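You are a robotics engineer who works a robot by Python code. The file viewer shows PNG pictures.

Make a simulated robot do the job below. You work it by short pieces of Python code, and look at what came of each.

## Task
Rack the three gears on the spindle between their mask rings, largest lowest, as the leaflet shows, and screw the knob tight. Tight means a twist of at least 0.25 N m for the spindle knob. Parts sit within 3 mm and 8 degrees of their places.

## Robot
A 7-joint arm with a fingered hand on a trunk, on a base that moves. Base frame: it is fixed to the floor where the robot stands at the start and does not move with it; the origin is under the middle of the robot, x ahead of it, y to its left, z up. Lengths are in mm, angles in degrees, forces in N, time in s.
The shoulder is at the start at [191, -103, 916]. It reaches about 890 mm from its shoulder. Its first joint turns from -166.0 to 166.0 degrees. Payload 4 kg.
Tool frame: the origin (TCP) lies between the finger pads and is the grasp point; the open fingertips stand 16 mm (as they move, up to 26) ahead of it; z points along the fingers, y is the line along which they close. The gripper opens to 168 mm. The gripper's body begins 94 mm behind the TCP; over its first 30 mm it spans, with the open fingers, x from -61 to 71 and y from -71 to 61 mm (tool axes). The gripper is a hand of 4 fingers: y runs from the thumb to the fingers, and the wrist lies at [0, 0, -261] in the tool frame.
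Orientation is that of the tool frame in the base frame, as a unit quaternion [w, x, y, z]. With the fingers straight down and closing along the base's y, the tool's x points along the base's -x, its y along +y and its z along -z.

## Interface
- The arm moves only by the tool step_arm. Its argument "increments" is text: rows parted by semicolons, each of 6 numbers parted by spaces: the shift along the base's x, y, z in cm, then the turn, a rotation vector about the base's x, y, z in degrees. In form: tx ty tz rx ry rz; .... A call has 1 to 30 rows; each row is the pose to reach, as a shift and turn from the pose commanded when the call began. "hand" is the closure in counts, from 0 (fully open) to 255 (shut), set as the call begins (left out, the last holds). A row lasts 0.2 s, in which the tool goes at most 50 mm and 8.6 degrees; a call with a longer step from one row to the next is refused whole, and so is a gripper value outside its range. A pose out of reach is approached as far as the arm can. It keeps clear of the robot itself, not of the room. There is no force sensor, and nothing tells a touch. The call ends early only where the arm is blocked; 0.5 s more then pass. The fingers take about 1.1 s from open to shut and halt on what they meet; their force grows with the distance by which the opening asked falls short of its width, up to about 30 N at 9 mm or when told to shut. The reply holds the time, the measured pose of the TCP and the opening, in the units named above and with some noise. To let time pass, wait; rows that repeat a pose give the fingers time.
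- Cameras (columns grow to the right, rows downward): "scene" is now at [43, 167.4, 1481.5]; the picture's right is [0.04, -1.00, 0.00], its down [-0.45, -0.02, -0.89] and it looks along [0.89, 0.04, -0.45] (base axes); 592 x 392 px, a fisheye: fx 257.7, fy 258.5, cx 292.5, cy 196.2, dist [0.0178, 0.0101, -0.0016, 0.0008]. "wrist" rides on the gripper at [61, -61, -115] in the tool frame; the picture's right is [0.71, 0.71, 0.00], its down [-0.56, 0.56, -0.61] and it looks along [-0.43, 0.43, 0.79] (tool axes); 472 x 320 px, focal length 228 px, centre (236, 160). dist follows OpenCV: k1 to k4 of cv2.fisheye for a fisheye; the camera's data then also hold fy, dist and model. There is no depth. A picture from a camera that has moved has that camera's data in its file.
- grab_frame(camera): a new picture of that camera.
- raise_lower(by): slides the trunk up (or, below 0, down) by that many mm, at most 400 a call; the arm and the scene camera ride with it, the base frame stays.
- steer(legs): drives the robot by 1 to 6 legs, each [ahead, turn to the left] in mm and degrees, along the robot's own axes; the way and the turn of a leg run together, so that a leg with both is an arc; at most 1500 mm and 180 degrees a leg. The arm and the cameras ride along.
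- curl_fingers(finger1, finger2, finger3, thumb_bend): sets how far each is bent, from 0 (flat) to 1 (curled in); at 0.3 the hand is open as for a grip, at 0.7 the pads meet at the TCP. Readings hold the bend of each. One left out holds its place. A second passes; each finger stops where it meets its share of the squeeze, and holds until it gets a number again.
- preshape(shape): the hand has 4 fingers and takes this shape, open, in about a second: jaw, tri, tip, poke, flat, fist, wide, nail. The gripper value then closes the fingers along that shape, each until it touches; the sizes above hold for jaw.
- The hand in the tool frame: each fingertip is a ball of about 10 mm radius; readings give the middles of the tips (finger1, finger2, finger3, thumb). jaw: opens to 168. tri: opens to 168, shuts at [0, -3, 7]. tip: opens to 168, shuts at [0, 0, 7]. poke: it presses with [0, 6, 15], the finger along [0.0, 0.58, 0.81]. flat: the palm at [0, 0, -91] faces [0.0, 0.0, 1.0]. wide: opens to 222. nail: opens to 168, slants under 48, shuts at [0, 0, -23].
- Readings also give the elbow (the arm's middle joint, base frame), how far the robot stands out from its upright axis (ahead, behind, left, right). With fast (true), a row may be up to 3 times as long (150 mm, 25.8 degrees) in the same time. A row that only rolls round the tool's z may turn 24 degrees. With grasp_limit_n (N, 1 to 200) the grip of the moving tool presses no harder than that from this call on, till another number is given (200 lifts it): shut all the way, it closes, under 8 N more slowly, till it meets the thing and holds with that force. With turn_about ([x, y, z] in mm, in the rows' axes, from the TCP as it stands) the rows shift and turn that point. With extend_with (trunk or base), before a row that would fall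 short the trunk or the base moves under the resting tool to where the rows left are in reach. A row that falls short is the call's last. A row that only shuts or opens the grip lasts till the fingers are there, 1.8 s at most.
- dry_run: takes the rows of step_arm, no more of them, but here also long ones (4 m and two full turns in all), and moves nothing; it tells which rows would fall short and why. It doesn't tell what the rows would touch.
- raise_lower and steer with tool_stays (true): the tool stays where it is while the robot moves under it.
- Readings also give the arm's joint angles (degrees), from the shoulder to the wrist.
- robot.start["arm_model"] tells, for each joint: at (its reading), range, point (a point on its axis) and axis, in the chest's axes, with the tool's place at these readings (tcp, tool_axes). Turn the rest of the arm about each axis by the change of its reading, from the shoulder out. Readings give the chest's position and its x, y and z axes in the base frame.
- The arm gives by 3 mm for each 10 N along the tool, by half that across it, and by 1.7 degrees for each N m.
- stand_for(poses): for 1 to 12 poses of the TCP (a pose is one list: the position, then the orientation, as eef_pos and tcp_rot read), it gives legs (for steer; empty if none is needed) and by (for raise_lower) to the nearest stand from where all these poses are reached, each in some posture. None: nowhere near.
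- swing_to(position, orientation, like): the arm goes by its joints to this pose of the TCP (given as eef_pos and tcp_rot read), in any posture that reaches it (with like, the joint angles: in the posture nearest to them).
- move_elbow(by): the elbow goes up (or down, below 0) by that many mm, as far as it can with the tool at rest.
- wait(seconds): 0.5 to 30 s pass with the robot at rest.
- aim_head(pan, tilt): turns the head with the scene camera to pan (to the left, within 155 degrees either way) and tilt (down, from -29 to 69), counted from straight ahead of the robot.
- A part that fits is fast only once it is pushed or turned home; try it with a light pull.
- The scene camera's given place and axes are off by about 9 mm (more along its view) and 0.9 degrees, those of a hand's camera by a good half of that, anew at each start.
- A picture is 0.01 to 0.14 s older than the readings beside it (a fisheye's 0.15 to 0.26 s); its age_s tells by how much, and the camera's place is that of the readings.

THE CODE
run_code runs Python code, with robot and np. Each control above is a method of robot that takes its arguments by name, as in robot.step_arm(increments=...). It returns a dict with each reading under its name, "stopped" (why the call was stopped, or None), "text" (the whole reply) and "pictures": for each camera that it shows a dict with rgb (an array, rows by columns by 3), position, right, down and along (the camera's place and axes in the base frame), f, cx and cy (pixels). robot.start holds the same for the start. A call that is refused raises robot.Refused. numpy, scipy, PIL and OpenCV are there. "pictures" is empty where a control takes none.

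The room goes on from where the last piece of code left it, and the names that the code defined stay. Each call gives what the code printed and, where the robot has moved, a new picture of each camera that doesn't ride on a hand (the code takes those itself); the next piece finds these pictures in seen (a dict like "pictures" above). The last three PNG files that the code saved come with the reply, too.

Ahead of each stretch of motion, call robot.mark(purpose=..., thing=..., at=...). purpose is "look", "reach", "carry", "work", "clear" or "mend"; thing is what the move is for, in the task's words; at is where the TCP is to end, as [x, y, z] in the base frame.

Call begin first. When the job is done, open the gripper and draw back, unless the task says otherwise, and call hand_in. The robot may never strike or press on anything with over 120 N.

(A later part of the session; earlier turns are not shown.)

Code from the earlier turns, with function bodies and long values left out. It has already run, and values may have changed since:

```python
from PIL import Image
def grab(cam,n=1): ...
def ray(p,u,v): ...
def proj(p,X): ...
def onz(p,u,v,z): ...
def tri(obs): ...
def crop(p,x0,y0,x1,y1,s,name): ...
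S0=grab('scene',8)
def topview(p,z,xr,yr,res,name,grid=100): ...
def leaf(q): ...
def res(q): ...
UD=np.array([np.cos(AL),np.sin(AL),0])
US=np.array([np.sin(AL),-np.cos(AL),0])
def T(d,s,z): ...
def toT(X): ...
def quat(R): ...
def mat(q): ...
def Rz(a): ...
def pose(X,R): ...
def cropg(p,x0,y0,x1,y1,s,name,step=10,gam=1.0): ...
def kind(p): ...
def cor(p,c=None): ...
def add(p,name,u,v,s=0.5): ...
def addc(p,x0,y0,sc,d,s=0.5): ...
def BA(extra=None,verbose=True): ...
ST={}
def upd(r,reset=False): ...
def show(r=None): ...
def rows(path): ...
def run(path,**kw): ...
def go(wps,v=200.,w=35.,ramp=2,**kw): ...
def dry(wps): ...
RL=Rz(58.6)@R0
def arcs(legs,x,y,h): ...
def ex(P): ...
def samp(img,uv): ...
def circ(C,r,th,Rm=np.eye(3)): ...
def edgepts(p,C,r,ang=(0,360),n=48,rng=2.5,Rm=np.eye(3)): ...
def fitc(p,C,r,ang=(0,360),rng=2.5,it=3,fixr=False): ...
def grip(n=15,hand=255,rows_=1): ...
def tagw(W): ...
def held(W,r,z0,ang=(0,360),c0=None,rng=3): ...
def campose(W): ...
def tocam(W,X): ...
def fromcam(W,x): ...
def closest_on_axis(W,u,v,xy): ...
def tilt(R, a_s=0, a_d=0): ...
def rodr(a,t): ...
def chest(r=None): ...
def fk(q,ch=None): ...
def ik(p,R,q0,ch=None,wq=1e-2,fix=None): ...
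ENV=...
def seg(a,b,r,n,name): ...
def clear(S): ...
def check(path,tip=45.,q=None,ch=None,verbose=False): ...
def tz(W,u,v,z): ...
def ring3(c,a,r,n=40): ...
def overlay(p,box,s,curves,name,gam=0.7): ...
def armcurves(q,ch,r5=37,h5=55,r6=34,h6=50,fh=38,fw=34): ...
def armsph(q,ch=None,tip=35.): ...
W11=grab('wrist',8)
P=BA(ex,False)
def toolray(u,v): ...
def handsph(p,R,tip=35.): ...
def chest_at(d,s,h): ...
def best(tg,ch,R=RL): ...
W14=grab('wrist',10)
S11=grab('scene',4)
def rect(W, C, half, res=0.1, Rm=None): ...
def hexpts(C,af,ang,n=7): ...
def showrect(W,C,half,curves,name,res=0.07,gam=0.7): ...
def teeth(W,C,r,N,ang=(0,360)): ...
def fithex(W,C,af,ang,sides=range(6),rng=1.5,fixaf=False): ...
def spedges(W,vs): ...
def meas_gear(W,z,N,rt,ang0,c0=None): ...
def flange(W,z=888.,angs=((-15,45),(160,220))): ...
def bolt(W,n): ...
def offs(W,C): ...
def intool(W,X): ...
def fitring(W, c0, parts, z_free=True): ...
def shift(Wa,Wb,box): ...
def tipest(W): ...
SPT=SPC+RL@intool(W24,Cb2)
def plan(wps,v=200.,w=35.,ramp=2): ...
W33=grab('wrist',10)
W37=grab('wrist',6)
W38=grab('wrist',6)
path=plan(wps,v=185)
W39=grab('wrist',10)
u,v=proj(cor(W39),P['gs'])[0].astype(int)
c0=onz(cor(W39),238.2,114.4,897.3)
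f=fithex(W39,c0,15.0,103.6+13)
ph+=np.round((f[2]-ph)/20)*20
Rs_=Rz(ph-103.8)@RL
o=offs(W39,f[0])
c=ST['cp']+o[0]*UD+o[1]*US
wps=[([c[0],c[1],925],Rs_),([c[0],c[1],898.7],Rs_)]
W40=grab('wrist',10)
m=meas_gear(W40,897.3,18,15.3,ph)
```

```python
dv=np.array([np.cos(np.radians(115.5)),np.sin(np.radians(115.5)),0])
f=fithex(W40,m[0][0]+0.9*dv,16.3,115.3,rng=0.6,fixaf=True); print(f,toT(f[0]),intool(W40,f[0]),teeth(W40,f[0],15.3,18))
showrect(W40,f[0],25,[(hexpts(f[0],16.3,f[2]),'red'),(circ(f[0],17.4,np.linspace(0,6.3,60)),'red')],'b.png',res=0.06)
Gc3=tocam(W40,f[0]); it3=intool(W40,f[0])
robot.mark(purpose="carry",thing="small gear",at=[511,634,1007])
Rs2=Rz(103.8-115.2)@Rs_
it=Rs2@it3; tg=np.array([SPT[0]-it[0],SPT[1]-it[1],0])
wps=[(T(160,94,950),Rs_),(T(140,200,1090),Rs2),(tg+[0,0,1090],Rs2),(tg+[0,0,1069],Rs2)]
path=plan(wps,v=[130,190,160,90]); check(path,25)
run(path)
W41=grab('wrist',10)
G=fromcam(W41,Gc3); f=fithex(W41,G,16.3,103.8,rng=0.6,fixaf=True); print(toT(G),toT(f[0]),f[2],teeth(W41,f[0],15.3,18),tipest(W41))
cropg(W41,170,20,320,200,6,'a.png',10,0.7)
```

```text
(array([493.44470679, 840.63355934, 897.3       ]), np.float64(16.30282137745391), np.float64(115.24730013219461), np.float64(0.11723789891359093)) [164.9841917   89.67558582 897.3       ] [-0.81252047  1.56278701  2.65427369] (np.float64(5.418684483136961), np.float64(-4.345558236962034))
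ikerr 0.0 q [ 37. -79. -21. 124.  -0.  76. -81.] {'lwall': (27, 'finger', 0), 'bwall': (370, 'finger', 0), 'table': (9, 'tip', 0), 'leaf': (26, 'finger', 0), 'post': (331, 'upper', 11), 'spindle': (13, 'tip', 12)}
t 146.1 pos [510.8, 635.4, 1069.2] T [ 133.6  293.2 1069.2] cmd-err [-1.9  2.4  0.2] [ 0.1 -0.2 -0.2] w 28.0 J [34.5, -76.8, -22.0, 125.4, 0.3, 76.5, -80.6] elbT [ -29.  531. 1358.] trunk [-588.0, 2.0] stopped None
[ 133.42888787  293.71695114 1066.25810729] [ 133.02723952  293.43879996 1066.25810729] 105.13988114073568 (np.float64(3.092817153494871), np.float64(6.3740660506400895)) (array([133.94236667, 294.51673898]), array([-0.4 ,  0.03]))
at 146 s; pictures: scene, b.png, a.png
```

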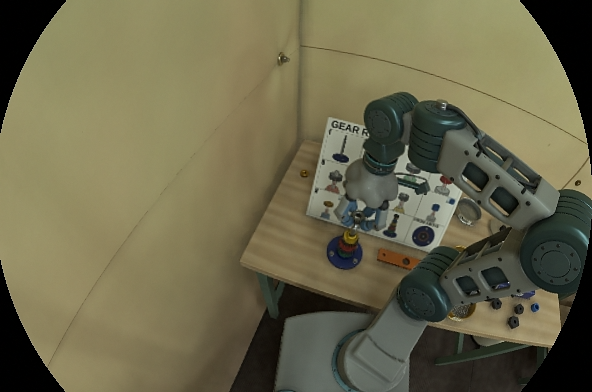

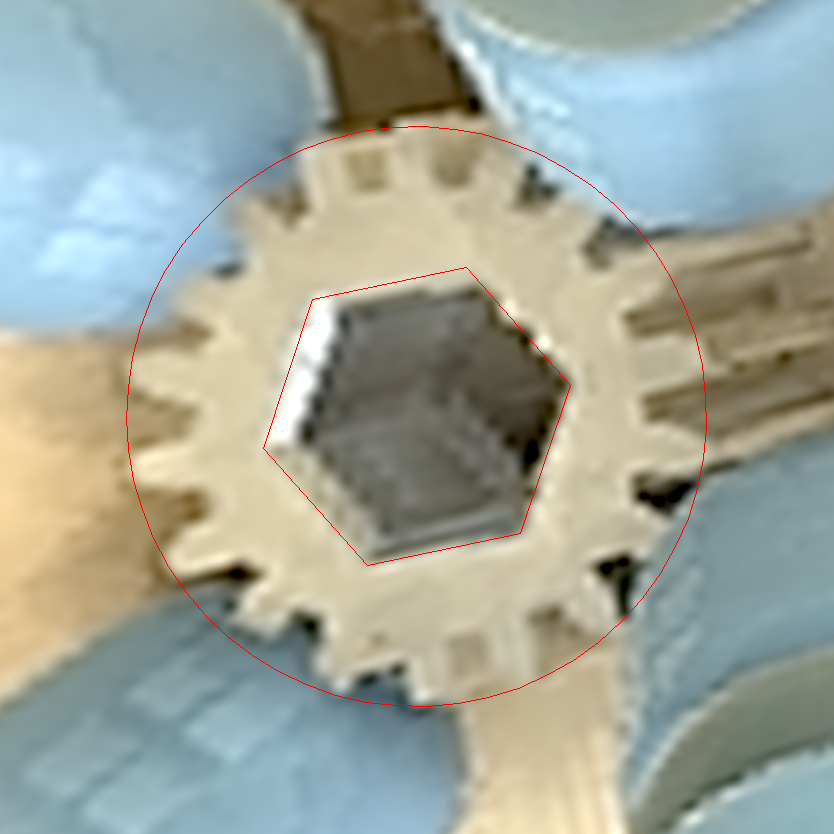

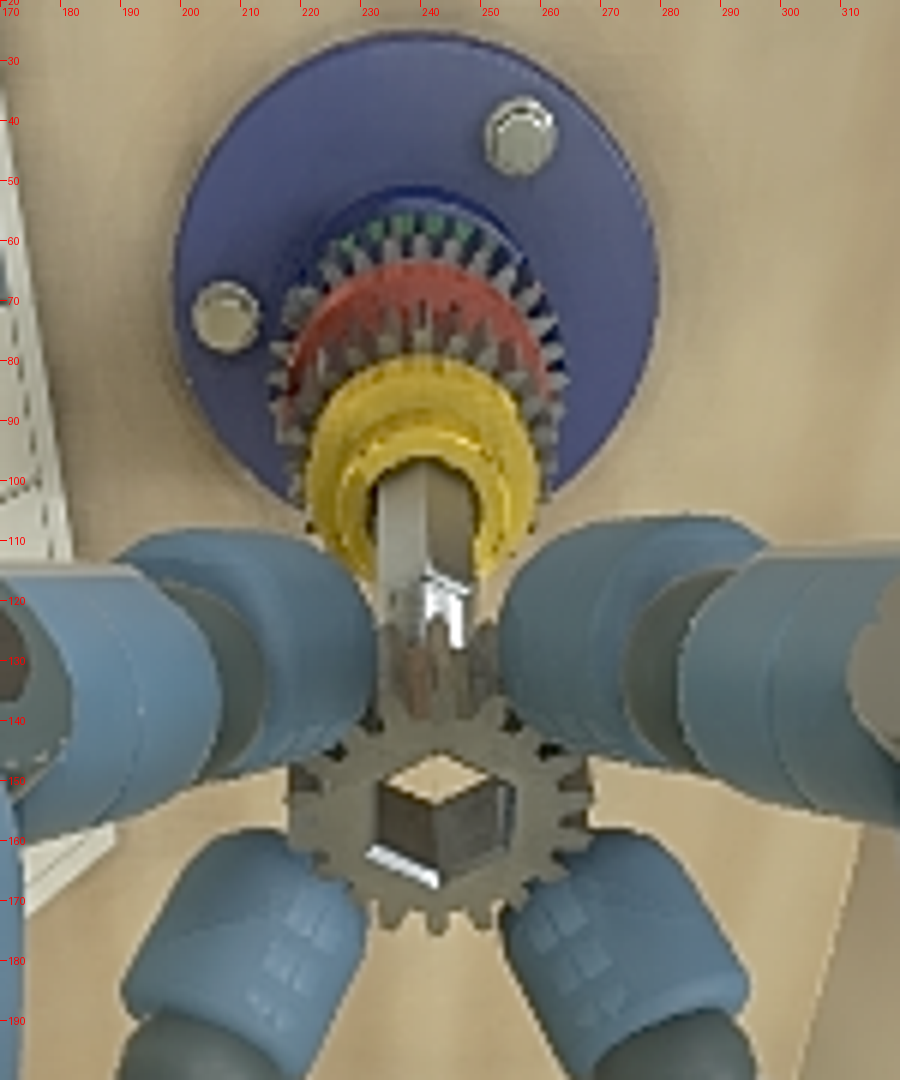

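```python
c=ST['cp']+0.7*UD+0.9*US; Rs3=Rz(-0.4)@Rs2
go([([c[0],c[1],1064],Rs3),([c[0],c[1],1047],Rs3),([c[0],c[1],1029],Rs3)],v=[30,40,22])
W42=grab('wrist',6)
print(shift(W41,W42,(216,140,234,168)),shift(W41,W42,(254,142,270,168)))
cropg(W42,190,100,300,200,9,'a.png',10,0.7)
```

```text
t 148.5 pos [513.2, 633.1, 1028.6] T [ 135.4  296.  1028.6] cmd-err [-0.4  0.8 -0.4] [ 0.1 -0.1  0.2] w 27.8 J [35.0, -76.7, -20.1, 131.9, 0.1, 68.2, -81.0] elbT [ -29.  525. 1364.] trunk [-588.0, 2.0] stopped None
(array([-0.13, -0.06], dtype=float32), 0.686) (array([-0.  , -0.09], dtype=float32), 0.974)
at 149 s; pictures: scene, a.png
```

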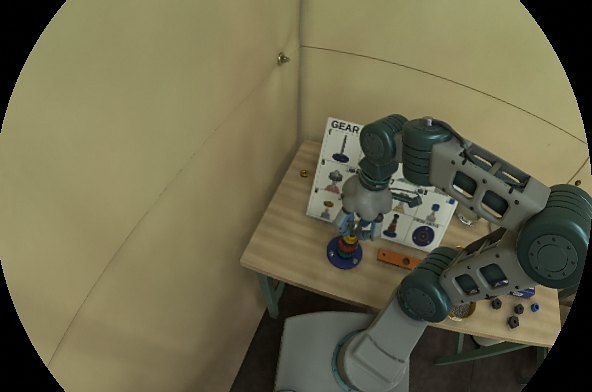

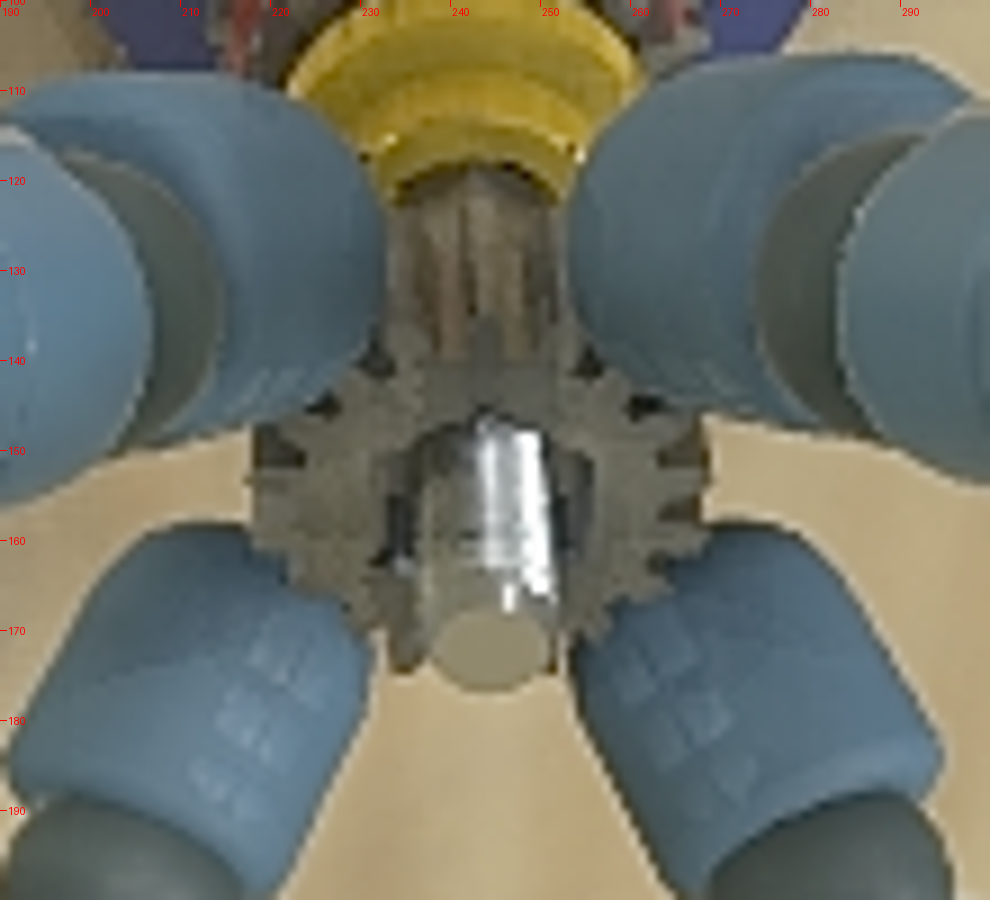

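```python
c=ST['cp'].copy()
go([([c[0],c[1],1007],Rs3)],v=50)
robot.mark(purpose="clear",thing="small gear",at=[512,633,1088])
r=upd(robot.step_arm(increments='0 0 0 0 0 0',hand=176)); show()
W43=grab('wrist',6)
cropg(W43,180,70,310,210,6,'c.png',10,0.7)
topview(cor(S11),900,(480,850),(-200,250),0.45,'a.png',50)
for nm,(u,v,z) in {'shaker FR':(529,297.5,882),'FL':(485,289,882),'top FR':(534,286,925)}.items(): print(nm,tz(S11,u,v,z))
Rb=Rz(-90)@RL
wps=[([c[0],c[1],1090],Rs3),(T(215,500,1115),Rz(-30)@RL),(T(115,760,1090),Rz(-70)@RL),(T(108,975,1010),Rb),(T(113,989,962),Rb)]
path=plan(wps,v=220); print(len(path)); q=check(path,36,verbose=False); check([(T(115,989,899),Rb)],30,q=q); print(robot.dry_run(increments=rows(path[:30]))['text'])
cropg(S11,440,200,580,345,7,'b.png',10,0.8)
```

```text
t 150.1 pos [513.4, 633.2, 1007.7] T [ 135.6  296.  1007.7] cmd-err [-0.2  0.9  0.7] [ 0.1 -0.1  0.2] w 27.8 J [34.9, -76.6, -18.6, 135.1, 0.0, 63.5, -81.0] elbT [ -20.  518. 1366.] trunk [-588.0, 2.0] stopped None
t 151.2 pos [513.9, 633.6, 1007.8] T [ 136.2  295.7 1007.8] cmd-err [0.3 1.3 0.8] [ 0.1 -0.2  0.2] w 51.4 J [34.9, -76.7, -18.7, 135.1, 0.2, 63.4, -81.0] elbT [ -20.  518. 1366.] trunk [-588.0, 2.0] stopped None
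shaker FR [149.7 968.7 882. ]
FL [141.8 766.  882. ]
top FR [171.2 952.8 925. ]
22
ikerr 0.0 q [  91.  -17.   38.   73.   -0.   69. -106.] {'lwall': (235, 'finger', 0), 'bwall': (314, 'finger', 7), 'table': (66, 'tip', 21), 'leaf': (74, 'finger', 7), 'post': (34, 'finger', 13), 'spindle': (16, 'tip', 0)}
ikerr 0.0 q [  91.  -18.   43.   77.   -0.   60. -106.] {'lwall': (536, 'upper', 0), 'bwall': (426, 'finger', 0), 'table': (3, 'tip', 0), 'leaf': (355, 'upper', 0), 'post': (46, 'finger', 0), 'spindle': (331, 'upper', 0)}
every row is in reach
fingertips at the last pose, as now bent (base frame): [[624.0, -26.0, 955.0], [674.0, -14.0, 955.0], [686.0, -63.0, 955.0], [636.0, -75.0, 955.0]]
at 151 s; pictures: scene, c.png, a.png, b.png
```

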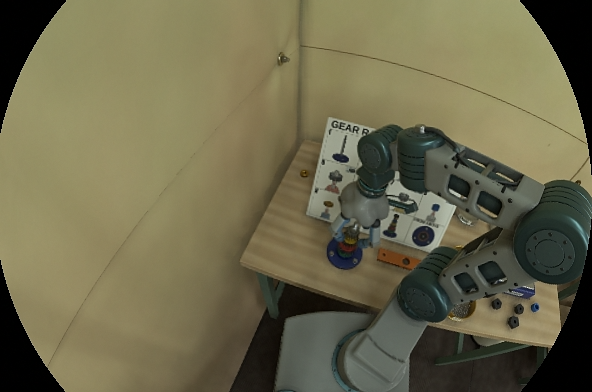

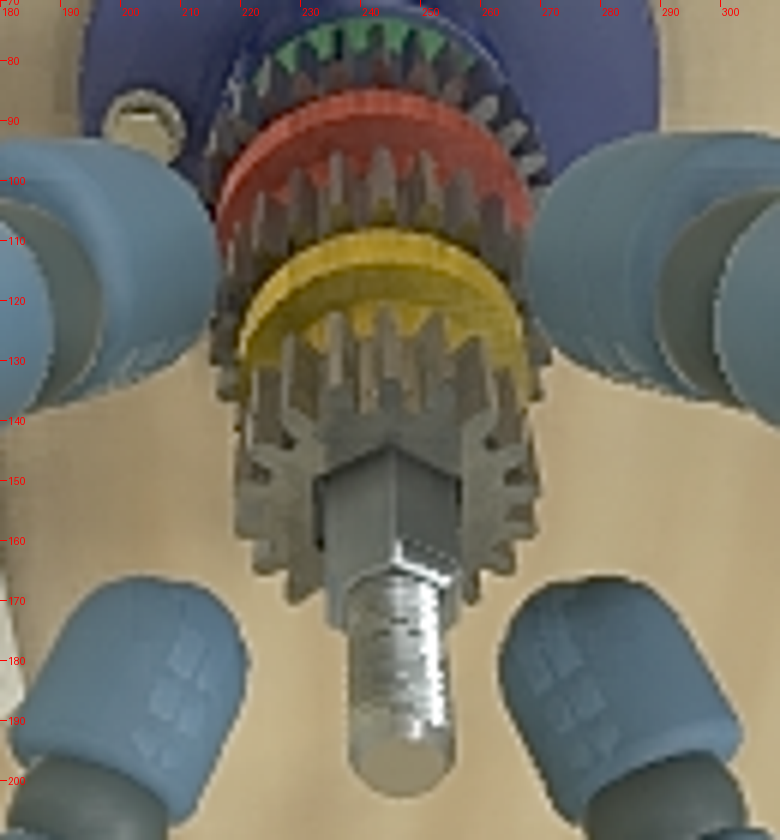

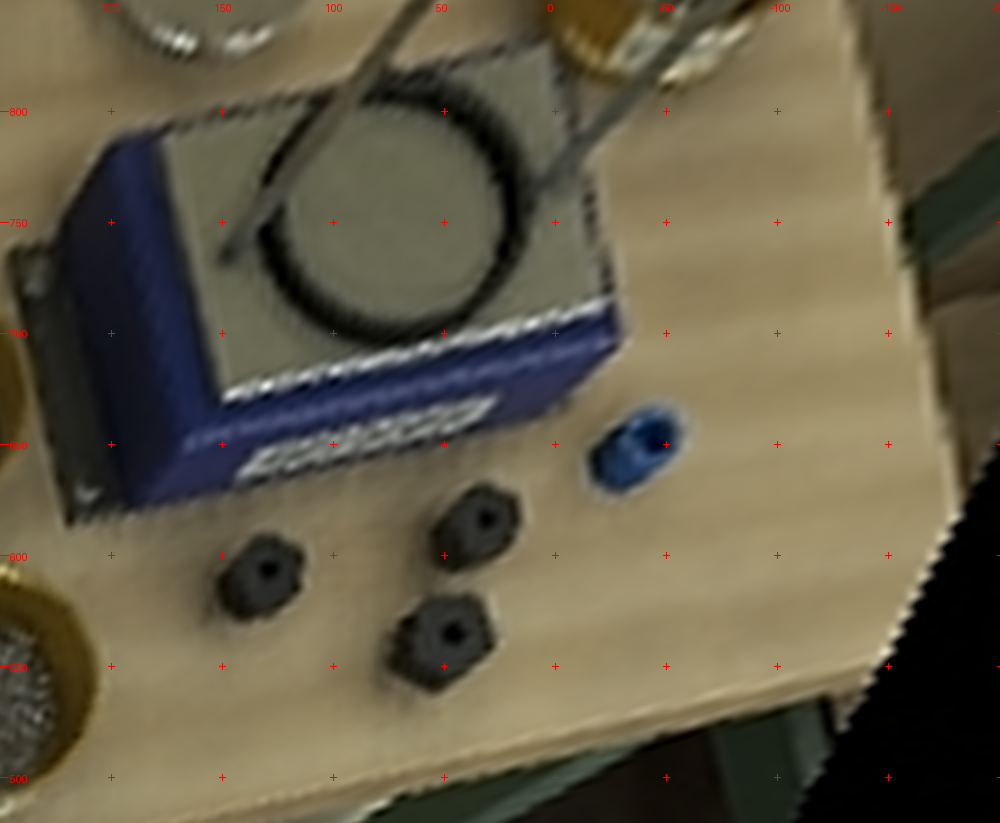

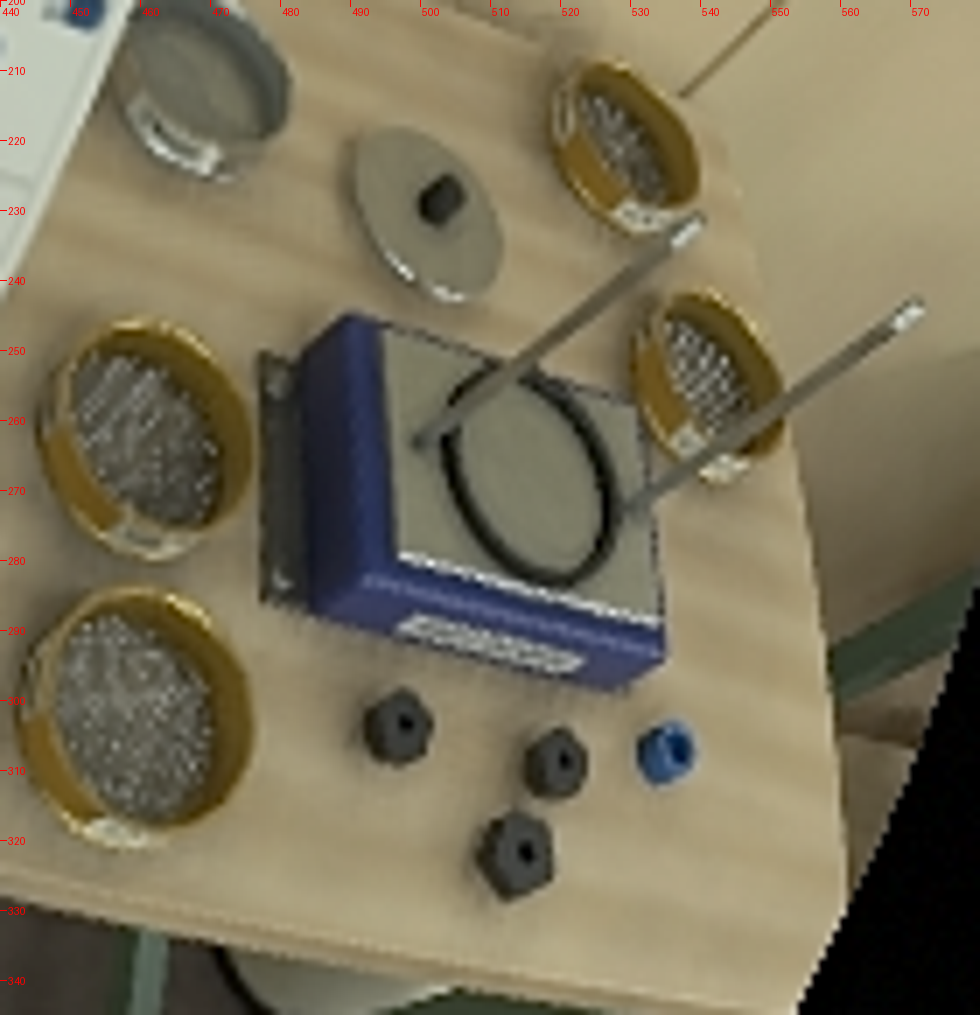

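```python
for nm,(a,b) in {'postL':((293.1,205.6),(440+697/7,200+220/7)),'postR':((220+950/8,190+85/8),(440+920/7,200+308/7)),'plate corner':((220+985/8,190+568/8),(440+657/7,200+620/7)),'body top corner':((220+1022/8,190+592/8),(440+665/7,200+657/7))}.items():
    X,e=tri([(cor(S0),*a),(cor(S11),*b)]); print(nm,toT(X).round(1),e)
ENV['posts']=[(218,787,1122),(215,929,1122)]
Rb=Rz(-50)@RL
robot.mark(purpose="reach",thing="blue mask ring",at=T(115,989,899).round().tolist())
wps=[([c[0],c[1],1090],Rs3),(T(205,490,1115),Rz(-20)@RL),(T(100,740,1090),Rz(-45)@RL),(T(98,975,1030),Rb),(T(110,990,965),Rb)]
path=plan(wps,v=220); print(len(path)); q=check(path,36,verbose=False); check([(T(115,989,899),Rb)],30,q=q); print(robot.dry_run(increments=rows(path[:30]))['text'])
```

```text
postL [ 209.  785. 1125.] [array([-0.,  0.]), array([ 0., -0.])]
postR [ 204.7  922.4 1128. ] [array([-0.1,  0.3]), array([ 0.2, -0.2])]
plate corner [155.3 939.3 934.5] [array([ 0. , -0.2]), array([-0.1,  0.1])]
body top corner [142.2 950.8 928.6] [array([-0.1,  0.2]), array([ 0.1, -0.1])]
22
ikerr 0.0 q [  94.  -21.   38.   72.   -0.   70. -145.] {'lwall': (235, 'finger', 0), 'bwall': (329, 'finger', 7), 'table': (69, 'tip', 21), 'leaf': (87, 'finger', 7), 'post': (32, 'finger', 14), 'spindle': (15, 'tip', 1)}
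ikerr 0.0 q [  95.  -22.   44.   76.   -0.   60. -145.] {'lwall': (538, 'upper', 0), 'bwall': (407, 'finger', 0), 'table': (3, 'tip', 0), 'leaf': (356, 'finger', 0), 'post': (56, 'finger', 0), 'spindle': (339, 'upper', 0)}
every row is in reach
fingertips at the last pose, as now bent (base frame): [[617.0, -52.0, 958.0], [647.0, -11.0, 958.0], [688.0, -41.0, 958.0], [658.0, -82.0, 958.0]]
at 151 s; pictures: scene
```

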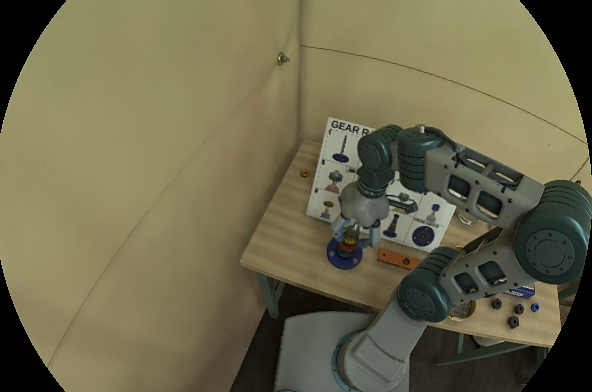

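```python
ENV['posts']=[(208,785,1128),(205,923,1128)]
Rb=Rz(-40)@RL
wps=[([c[0],c[1],1090],Rs3),(T(200,480,1115),Rz(-15)@RL),(T(85,730,1090),Rz(-35)@RL),(T(88,975,1030),Rb),(T(110,990,968),Rb)]
path=plan(wps,v=220); check(path,36); print(robot.dry_run(increments=rows(path[:30]))['text'])
run(path,hand=182)
W44=grab('wrist',10)
cropg(W44,0,0,472,320,3,'a.png',20)
u,v=proj(cor(W44),P['blue'])[0].astype(int)
cropg(W44,u-40,v-42,u+40,v+38,12,'b.png',10,0.7)
c0=P['blue'].copy(); c0[2]=897.3
fr=fitc(W44,c0,8.8,rng=4); print(fr,toT(fr[0]),fitc(W44,fr[0],13))
```

```text
ikerr 0.0 q [  95.  -22.   38.   71.   -0.   71. -155.] {'lwall': (235, 'finger', 0), 'bwall': (337, 'finger', 6), 'table': (72, 'tip', 21), 'leaf': (93, 'finger', 6), 'post': (35, 'finger', 17), 'spindle': (15, 'tip', 1)}
every row is in reach
fingertips at the last pose, as now bent (base frame): [[618.0, -58.0, 961.0], [641.0, -12.0, 961.0], [686.0, -35.0, 961.0], [664.0, -80.0, 961.0]]
t 156.1 pos [651.0, -46.3, 967.6] T [109.6 988.8 967.6] cmd-err [-0.7  1.1 -0.4] [0.2 0.2 0.2] w 47.3 J [94.3, -21.0, 37.9, 71.1, -0.2, 71.3, -155.6] elbT [ -29.  745. 1288.] trunk [-588.0, 2.0] stopped None
(array([657.36331648, -47.30458907, 897.3       ]), np.float64(8.740439464745387), np.float64(0.11671992786575203), array([233.76556274, 113.72418102])) [115.51503507 991.26100527 897.3       ] (array([657.30874334, -46.9221455 , 897.3       ]), np.float64(13.432339780577202), np.float64(0.1879290385532837), array([234.00814142, 114.04121274]))
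at 156 s; pictures: scene, a.png, b.png
```

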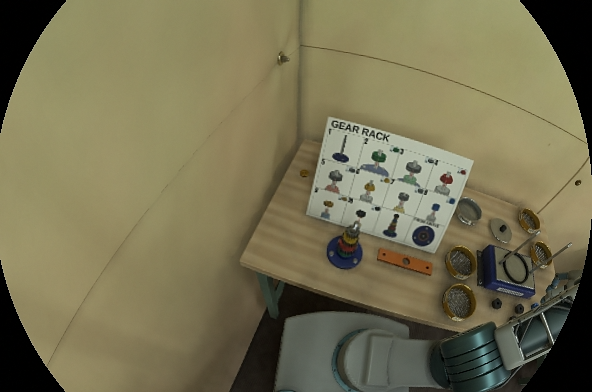

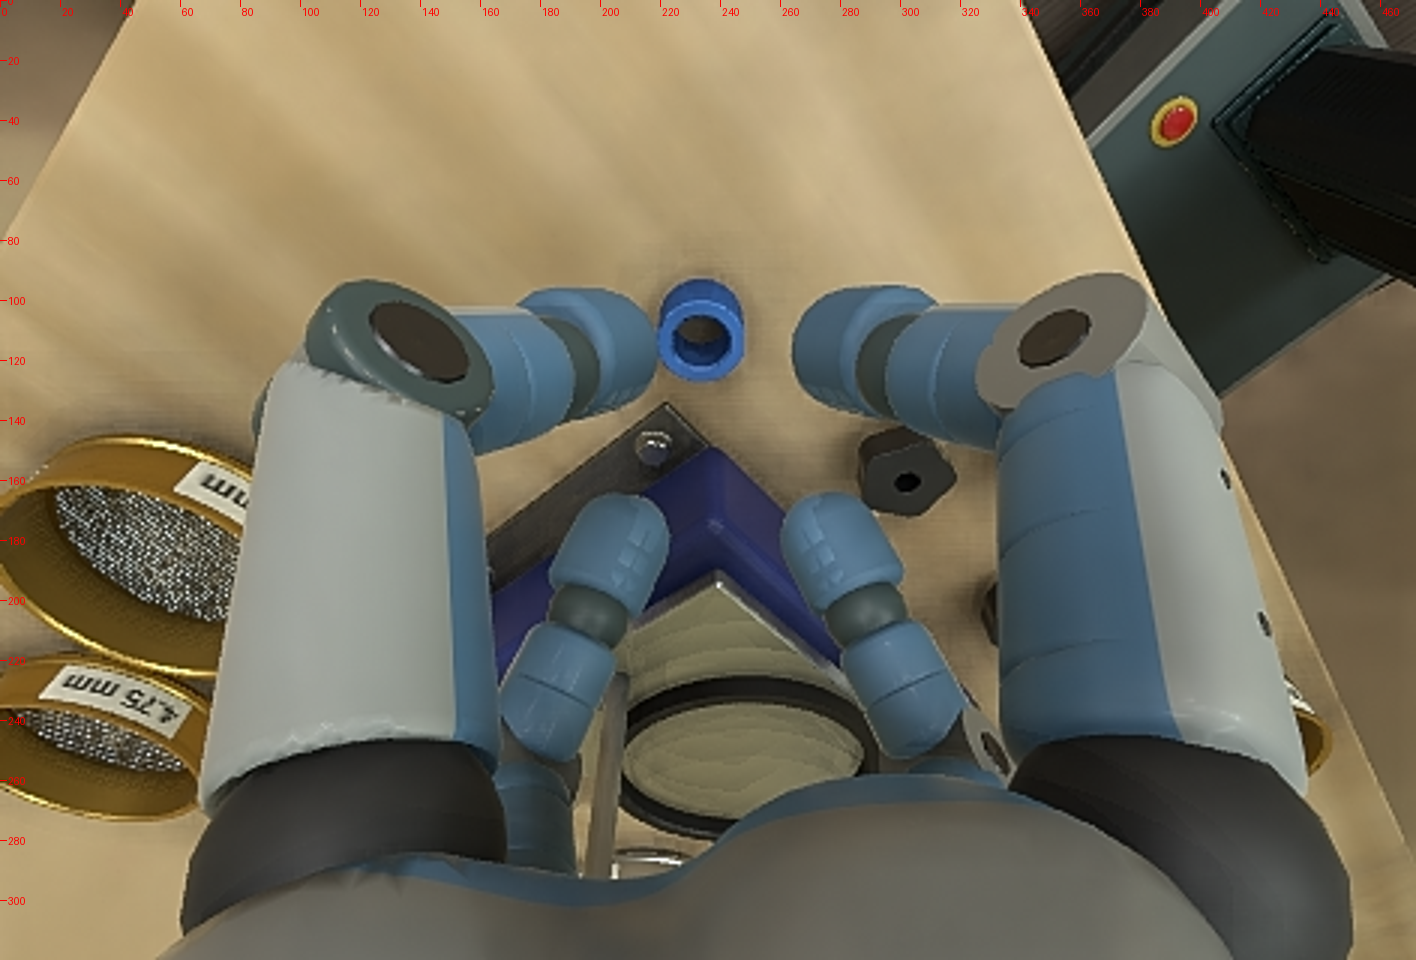

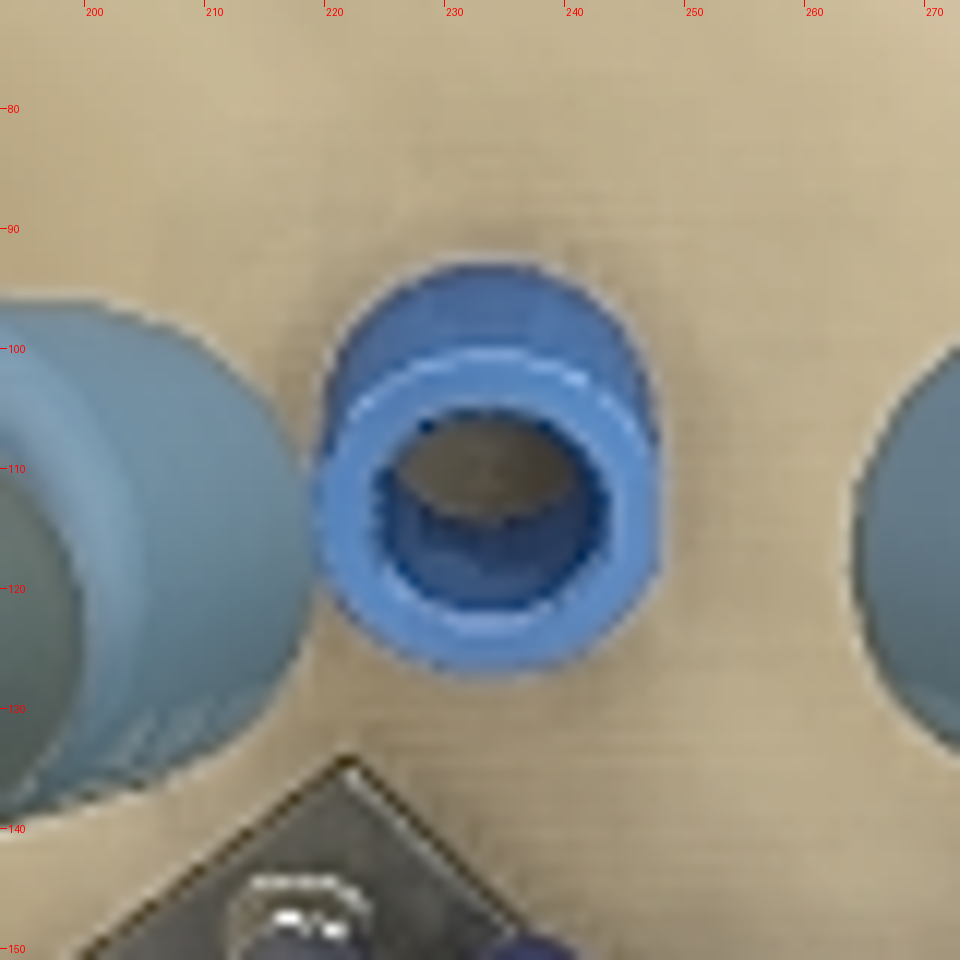

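```python
print('flange corner',tz(W44,222,134,883),'body corner',tz(W44,716/3,522/3,928),'knob B',tz(W44,907/3,482/3,900))
Cb_=(fr[0]+fitc(W44,fr[0],13.4)[0])/2
o=offs(W44,Cb_); print(o)
c=ST['cp']+o[0]*UD+o[1]*US
go([([c[0],c[1],935],Rb),([c[0],c[1],899],Rb)],v=[80,60],hand=189)
grip(10)
W45=grab('wrist',10)
cropg(W45,190,100,300,200,9,'a.png',10,0.7)
fb=fitc(W45,onz(cor(W45),242.5,156,897.3),8.75,rng=2); print(fb,intool(W45,fb[0]))
```

```text
flange corner [144.6 976.3 883. ] body corner [142.  953.1 928. ] knob B [ 94.8 905.1 900. ]
[  6.85980202   1.91442809 -69.3436391 ]
t 158.3 pos [658.2, -46.7, 899.1] T [116.5 990.9 899.1] cmd-err [-0.6  0.9  0.1] [0.1 0.  0.2] w 43.8 J [94.0, -21.2, 44.0, 74.9, -0.1, 61.3, -155.2] elbT [ -18.  759. 1269.] trunk [-588.0, 2.0] stopped None
t 159.6 pos [658.2, -46.8, 899.1] T [116.4 991.  899.1] cmd-err [-0.6  0.8  0.1] [0.1 0.  0.2] w 23.3 J [94.0, -21.1, 44.0, 74.8, -0.1, 61.4, -155.2] elbT [ -18.  759. 1269.] trunk [-588.0, 2.0] stopped None
[[20.1, 0.0, 6.5], [-0.1, 22.4, 6.5], [-20.2, 0.7, 5.7], [0.2, -19.1, 6.3]] [0.65, 0.64, 0.65, 0.65]
(array([655.53053478, -45.54876345, 897.3       ]), np.float64(8.624648085111618), np.float64(0.08678766530297999), array([243.69429212, 156.94465956])) [-0.79345885  1.85068045  2.55441828]
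at 160 s; pictures: scene, a.png
```

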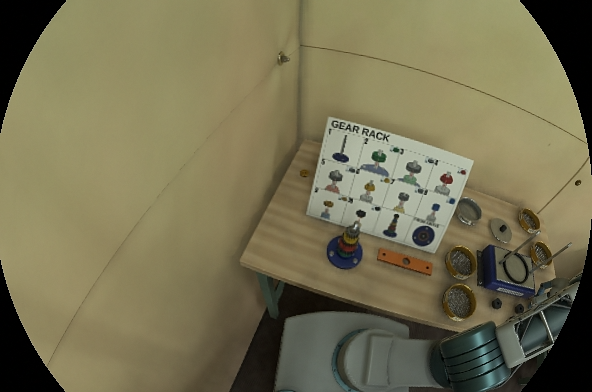

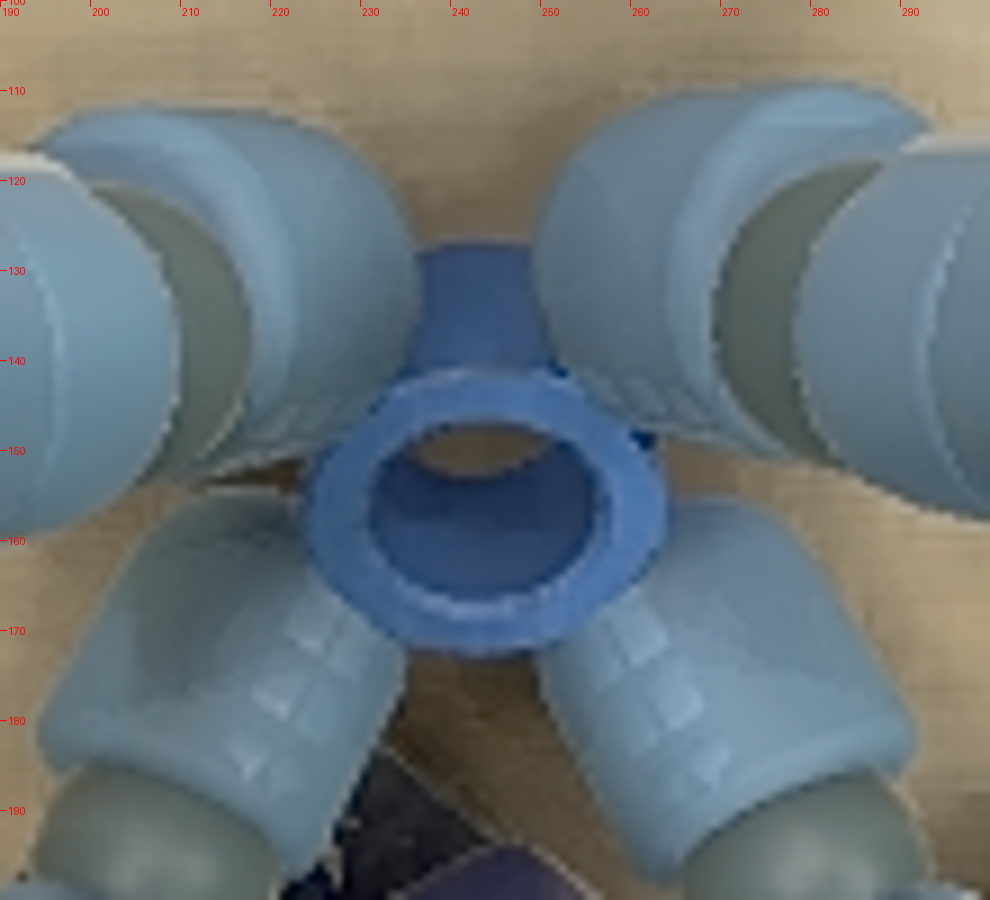

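```python
robot.mark(purpose="carry",thing="blue mask ring",at=[511,633,1024])
Bc=tocam(W45,fb[0]); itb=intool(W45,fb[0])
it=RL@itb; tg=np.array([SPT[0]-it[0],SPT[1]-it[1],0])
wps=[(T(114,991,960),Rb),(T(88,970,1030),Rb),(T(85,730,1090),Rz(-35)@RL),(T(195,480,1110),Rz(-15)@RL),(tg+[0,0,1092],RL),(tg+[0,0,1069],RL)]
path=plan(wps,v=[130,200,220,220,200,90]); check(path,21); print(len(path),robot.dry_run(increments=rows(path[:30]))['text'])
run(path)
W46=grab('wrist',10)
G=fromcam(W46,Bc); fy=fitc(W46,G,8.65,rng=1.5); print(toT(G),toT(fy[0]),fy[1],tipest(W46))
cropg(W46,170,20,320,200,6,'a.png',10,0.7)
```

```text
ikerr 0.0 q [ 31. -73. -24. 127.   0.  77. -81.] {'lwall': (241, 'finger', 23), 'bwall': (349, 'finger', 17), 'table': (9, 'tip', 0), 'leaf': (100, 'finger', 17), 'post': (42, 'finger', 5), 'spindle': (10, 'tip', 24)}
25 every row is in reach
fingertips at the last pose, as now bent (base frame): [[503.0, 617.0, 1063.0], [495.0, 646.0, 1063.0], [524.0, 651.0, 1063.0], [530.0, 624.0, 1063.0]]
t 165.1 pos [513.4, 633.4, 1069.7] T [ 135.7  295.8 1069.7] cmd-err [0.5 0.5 0.7] [ 0.1 -0.1  0.1] w 22.3 J [33.7, -75.5, -22.5, 125.6, 0.2, 76.9, -80.5] elbT [ -30.  528. 1361.] trunk [-588.0, 2.0] stopped None
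[ 134.34196905  293.72810197 1068.26876485] [ 134.69840565  293.33030373 1068.26876485] 8.620248327563766 (array([134.77246622, 294.7238117 ]), array([-0.12, -0.07]))
at 165 s; pictures: scene, a.png
```

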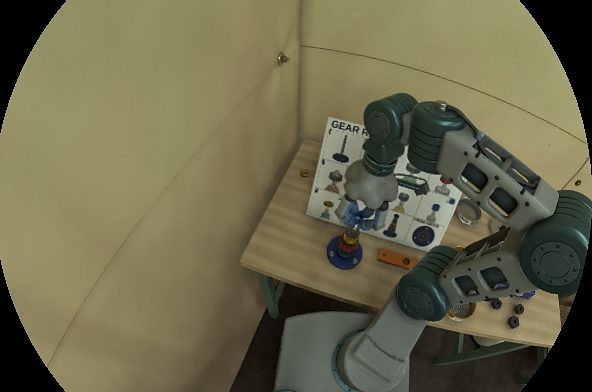

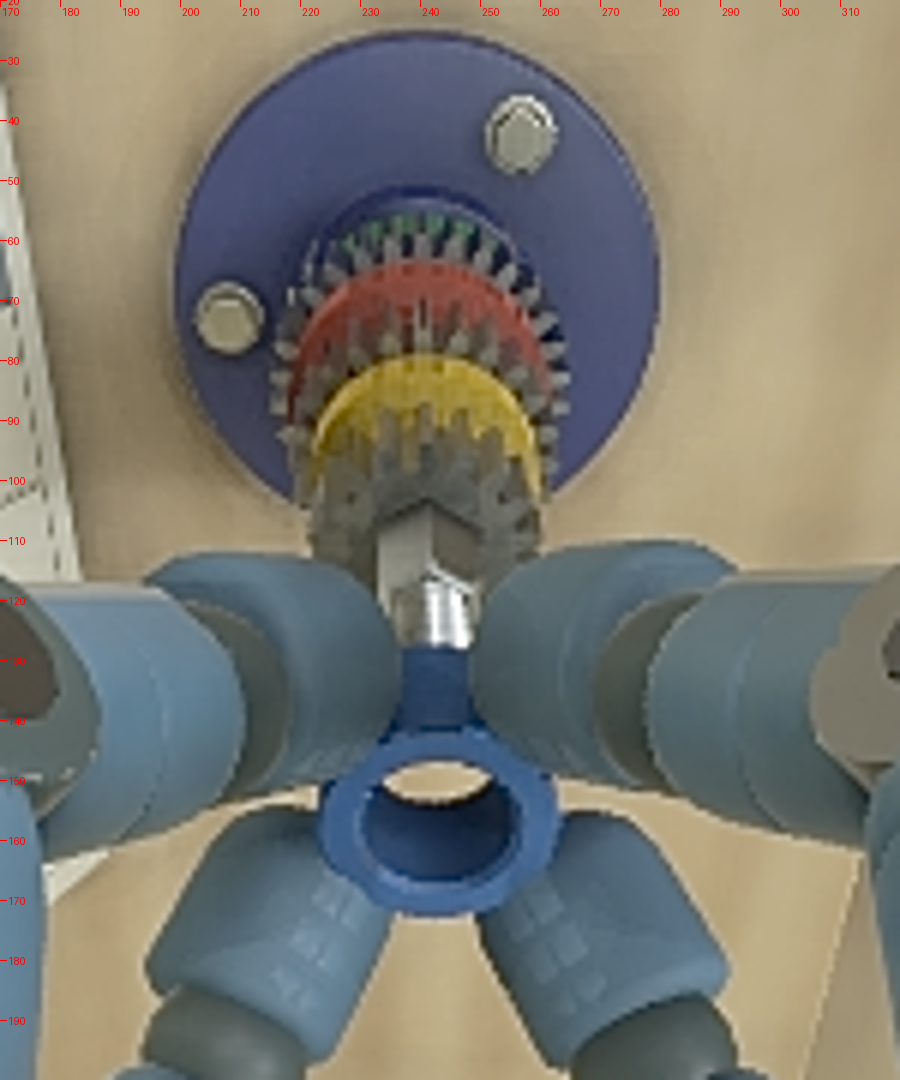

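```python
c=ST['cp']+0.15*UD+1.2*US
go([([c[0],c[1],1064],RL),([c[0],c[1],1047],RL),([c[0],c[1],1023.5],RL)],v=[30,40,25])
W47=grab('wrist',6); print(shift(W46,W47,(220,138,236,172)))
cropg(W47,190,100,300,200,9,'a.png',10,0.7)
# washer: triangulate from the views so far
X,e=tri([(cor(W11),160+647/8,150+792/8),(cor(W33),609/3,790/3),(cor(W14),953/3,603/3)]); print(toT(X),e); Cw=X.copy()
im=Image.new('RGB',(1440,600)); im.paste(cropg(W33,185,245,225,278,18,None,5,0.8),(0,0)); im.paste(cropg(W39,0,92,40,128,16,None,5,0.8),(720,0)); im.save('b.png')
```

```text
t 167.5 pos [513.5, 632.9, 1023.1] T [ 135.6  296.3 1023.1] cmd-err [ 0.1  1.1 -0.4] [-0.  -0.2  0.1] w 22.2 J [34.0, -75.7, -20.5, 133.3, 0.1, 67.1, -80.5] elbT [ -26.  525. 1360.] trunk [-588.0, 2.0] stopped None
(array([-0.96,  0.07], dtype=float32), 0.696)
[376.93522759  91.7484794  888.2614182 ] [array([0.1, 0.2]), array([-0.3, -0.5]), array([-0.4,  0.3])]
at 168 s; pictures: scene, a.png, b.png
```

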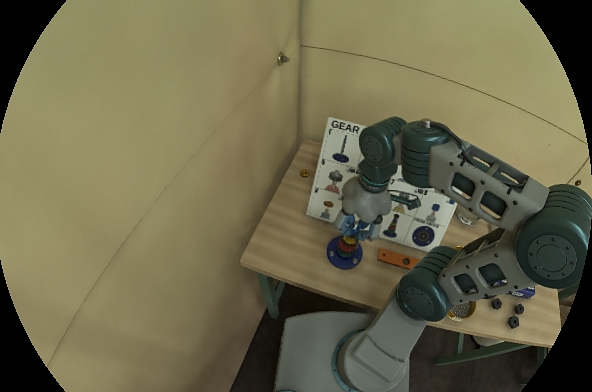

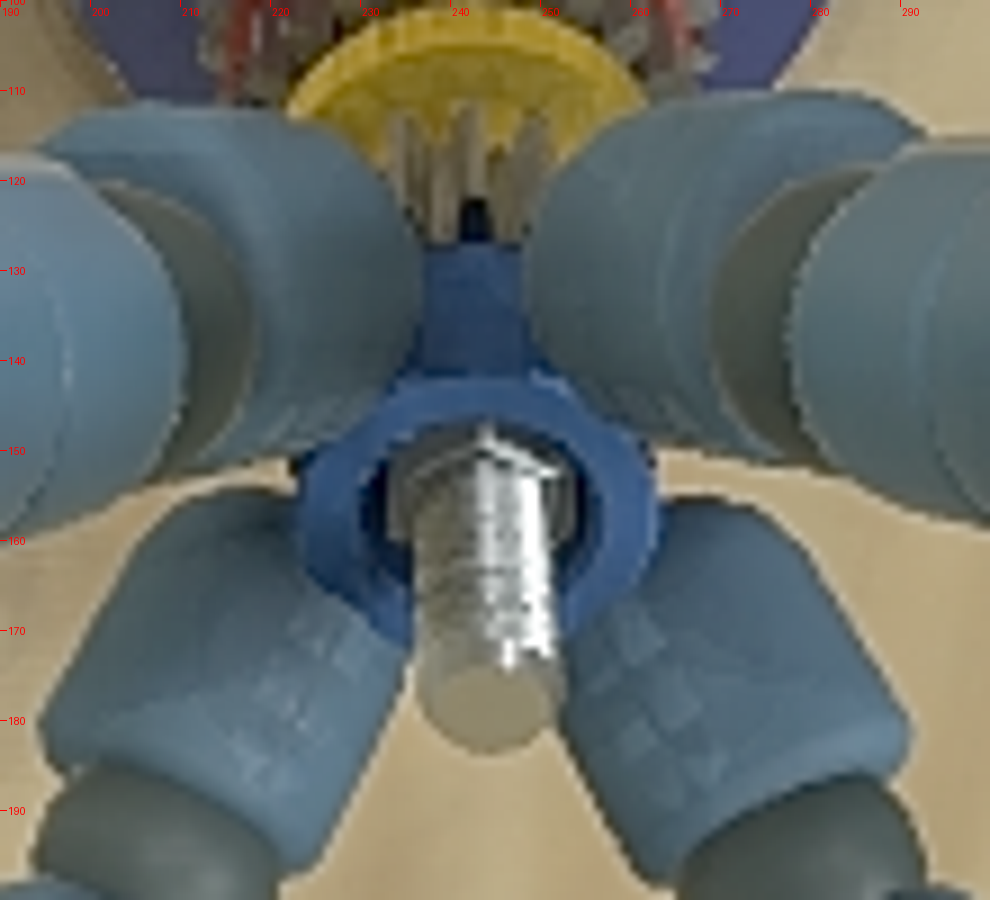

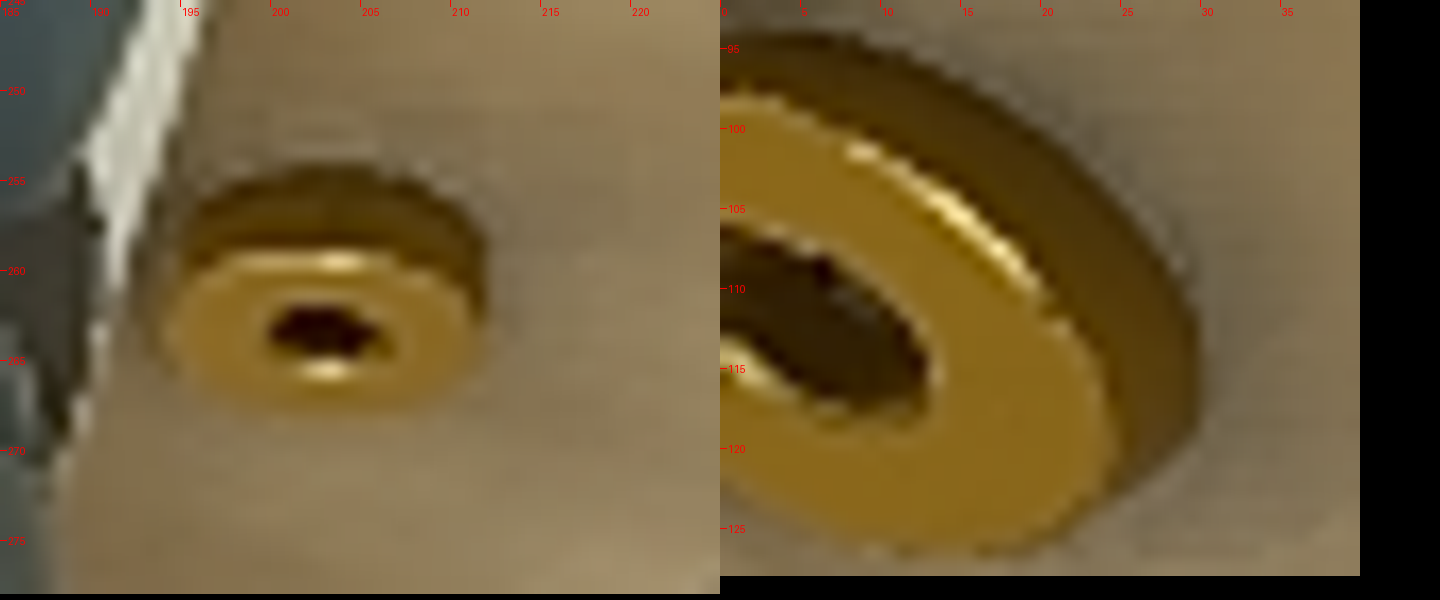

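```python
robot.mark(purpose="clear",thing="blue mask ring",at=[513,632,1090])
r=upd(robot.step_arm(increments='0 0 0 0 0 0',hand=185)); show()
W48=grab('wrist',6)
cropg(W48,180,80,310,210,6,'c.png',10,0.7)
c=ST['cp'].copy()
Rw=Rz(-72)@RL
robot.mark(purpose="reach",thing="brass washer",at=T(377,92,870).round().tolist())
wps=[([c[0],c[1],1085],RL),(T(215,215,1190),Rw)]
path=plan(wps,v=180,w=40); check(path,33); run(path)
r=upd(robot.preshape(shape='nail')); print(r['text'])
W49a=grab('wrist',4); S13=grab('scene',4)
cropg(S13,200,40,460,260,4,'a.png',20,0.8)
```

```text
t 168.6 pos [513.6, 632.8, 1023.3] T [ 135.7  296.4 1023.3] cmd-err [ 0.2  1.  -0.2] [ 0.1 -0.2  0.1] w 47.6 J [34.0, -75.7, -20.5, 133.3, 0.1, 67.1, -80.5] elbT [ -26.  525. 1360.] trunk [-588.0, 2.0] stopped None
ikerr 0.0 q [ 17. -52.  -5.  85.   0.  99. -16.] {'lwall': (143, 'finger', 12), 'bwall': (313, 'finger', 12), 'table': (136, 'tip', 0), 'leaf': (109, 'finger', 9), 'post': (318, 'upper', 0), 'spindle': (12, 'tip', 0)}
t 171.7 pos [571.9, 733.1, 1191.4] T [ 216.   212.6 1191.4] cmd-err [0.4 2.5 1.4] [0.2 0.1 0.1] w 47.6 J [19.3, -54.5, -3.5, 83.8, 0.4, 99.5, -15.3] elbT [  32.  420. 1366.] trunk [-588.0, 2.0] stopped None
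time: 172.6
eef_pos: [572.0, 733.3, 1191.5]
tcp_rot: [-0.001, 0.116, 0.993, 0.002]
width: 167.8
shape: nail
bend: [0.13, 0.31, 0.13, 0.3]
fingertips: [[113.9, 0.0, -4.8], [-0.3, 92.7, 8.0], [-115.0, 0.4, -6.1], [0.0, -93.3, 6.6]]
joint angles: [19.3, -54.5, -3.5, 83.8, 0.5, 99.5, -15.5]
elbow: [441.7, 488.5, 1366.1]
trunk travel left (down, up): [-588.0, 2.0]
robot x, y, heading: [213.5, 425.2, 26.6]
stands out: [564.0, 262.0, 267.0, 267.0]
chest position: [213.1, 424.1, 1103.2]
chest axes: [[0.8951, 0.4459, 0.0], [-0.4459, 0.8951, -0.0001], [0.0, 0.0001, 1.0]]
head pan, tilt: [8.0, 52.0]
at 173 s; pictures: scene, c.png, a.png
```

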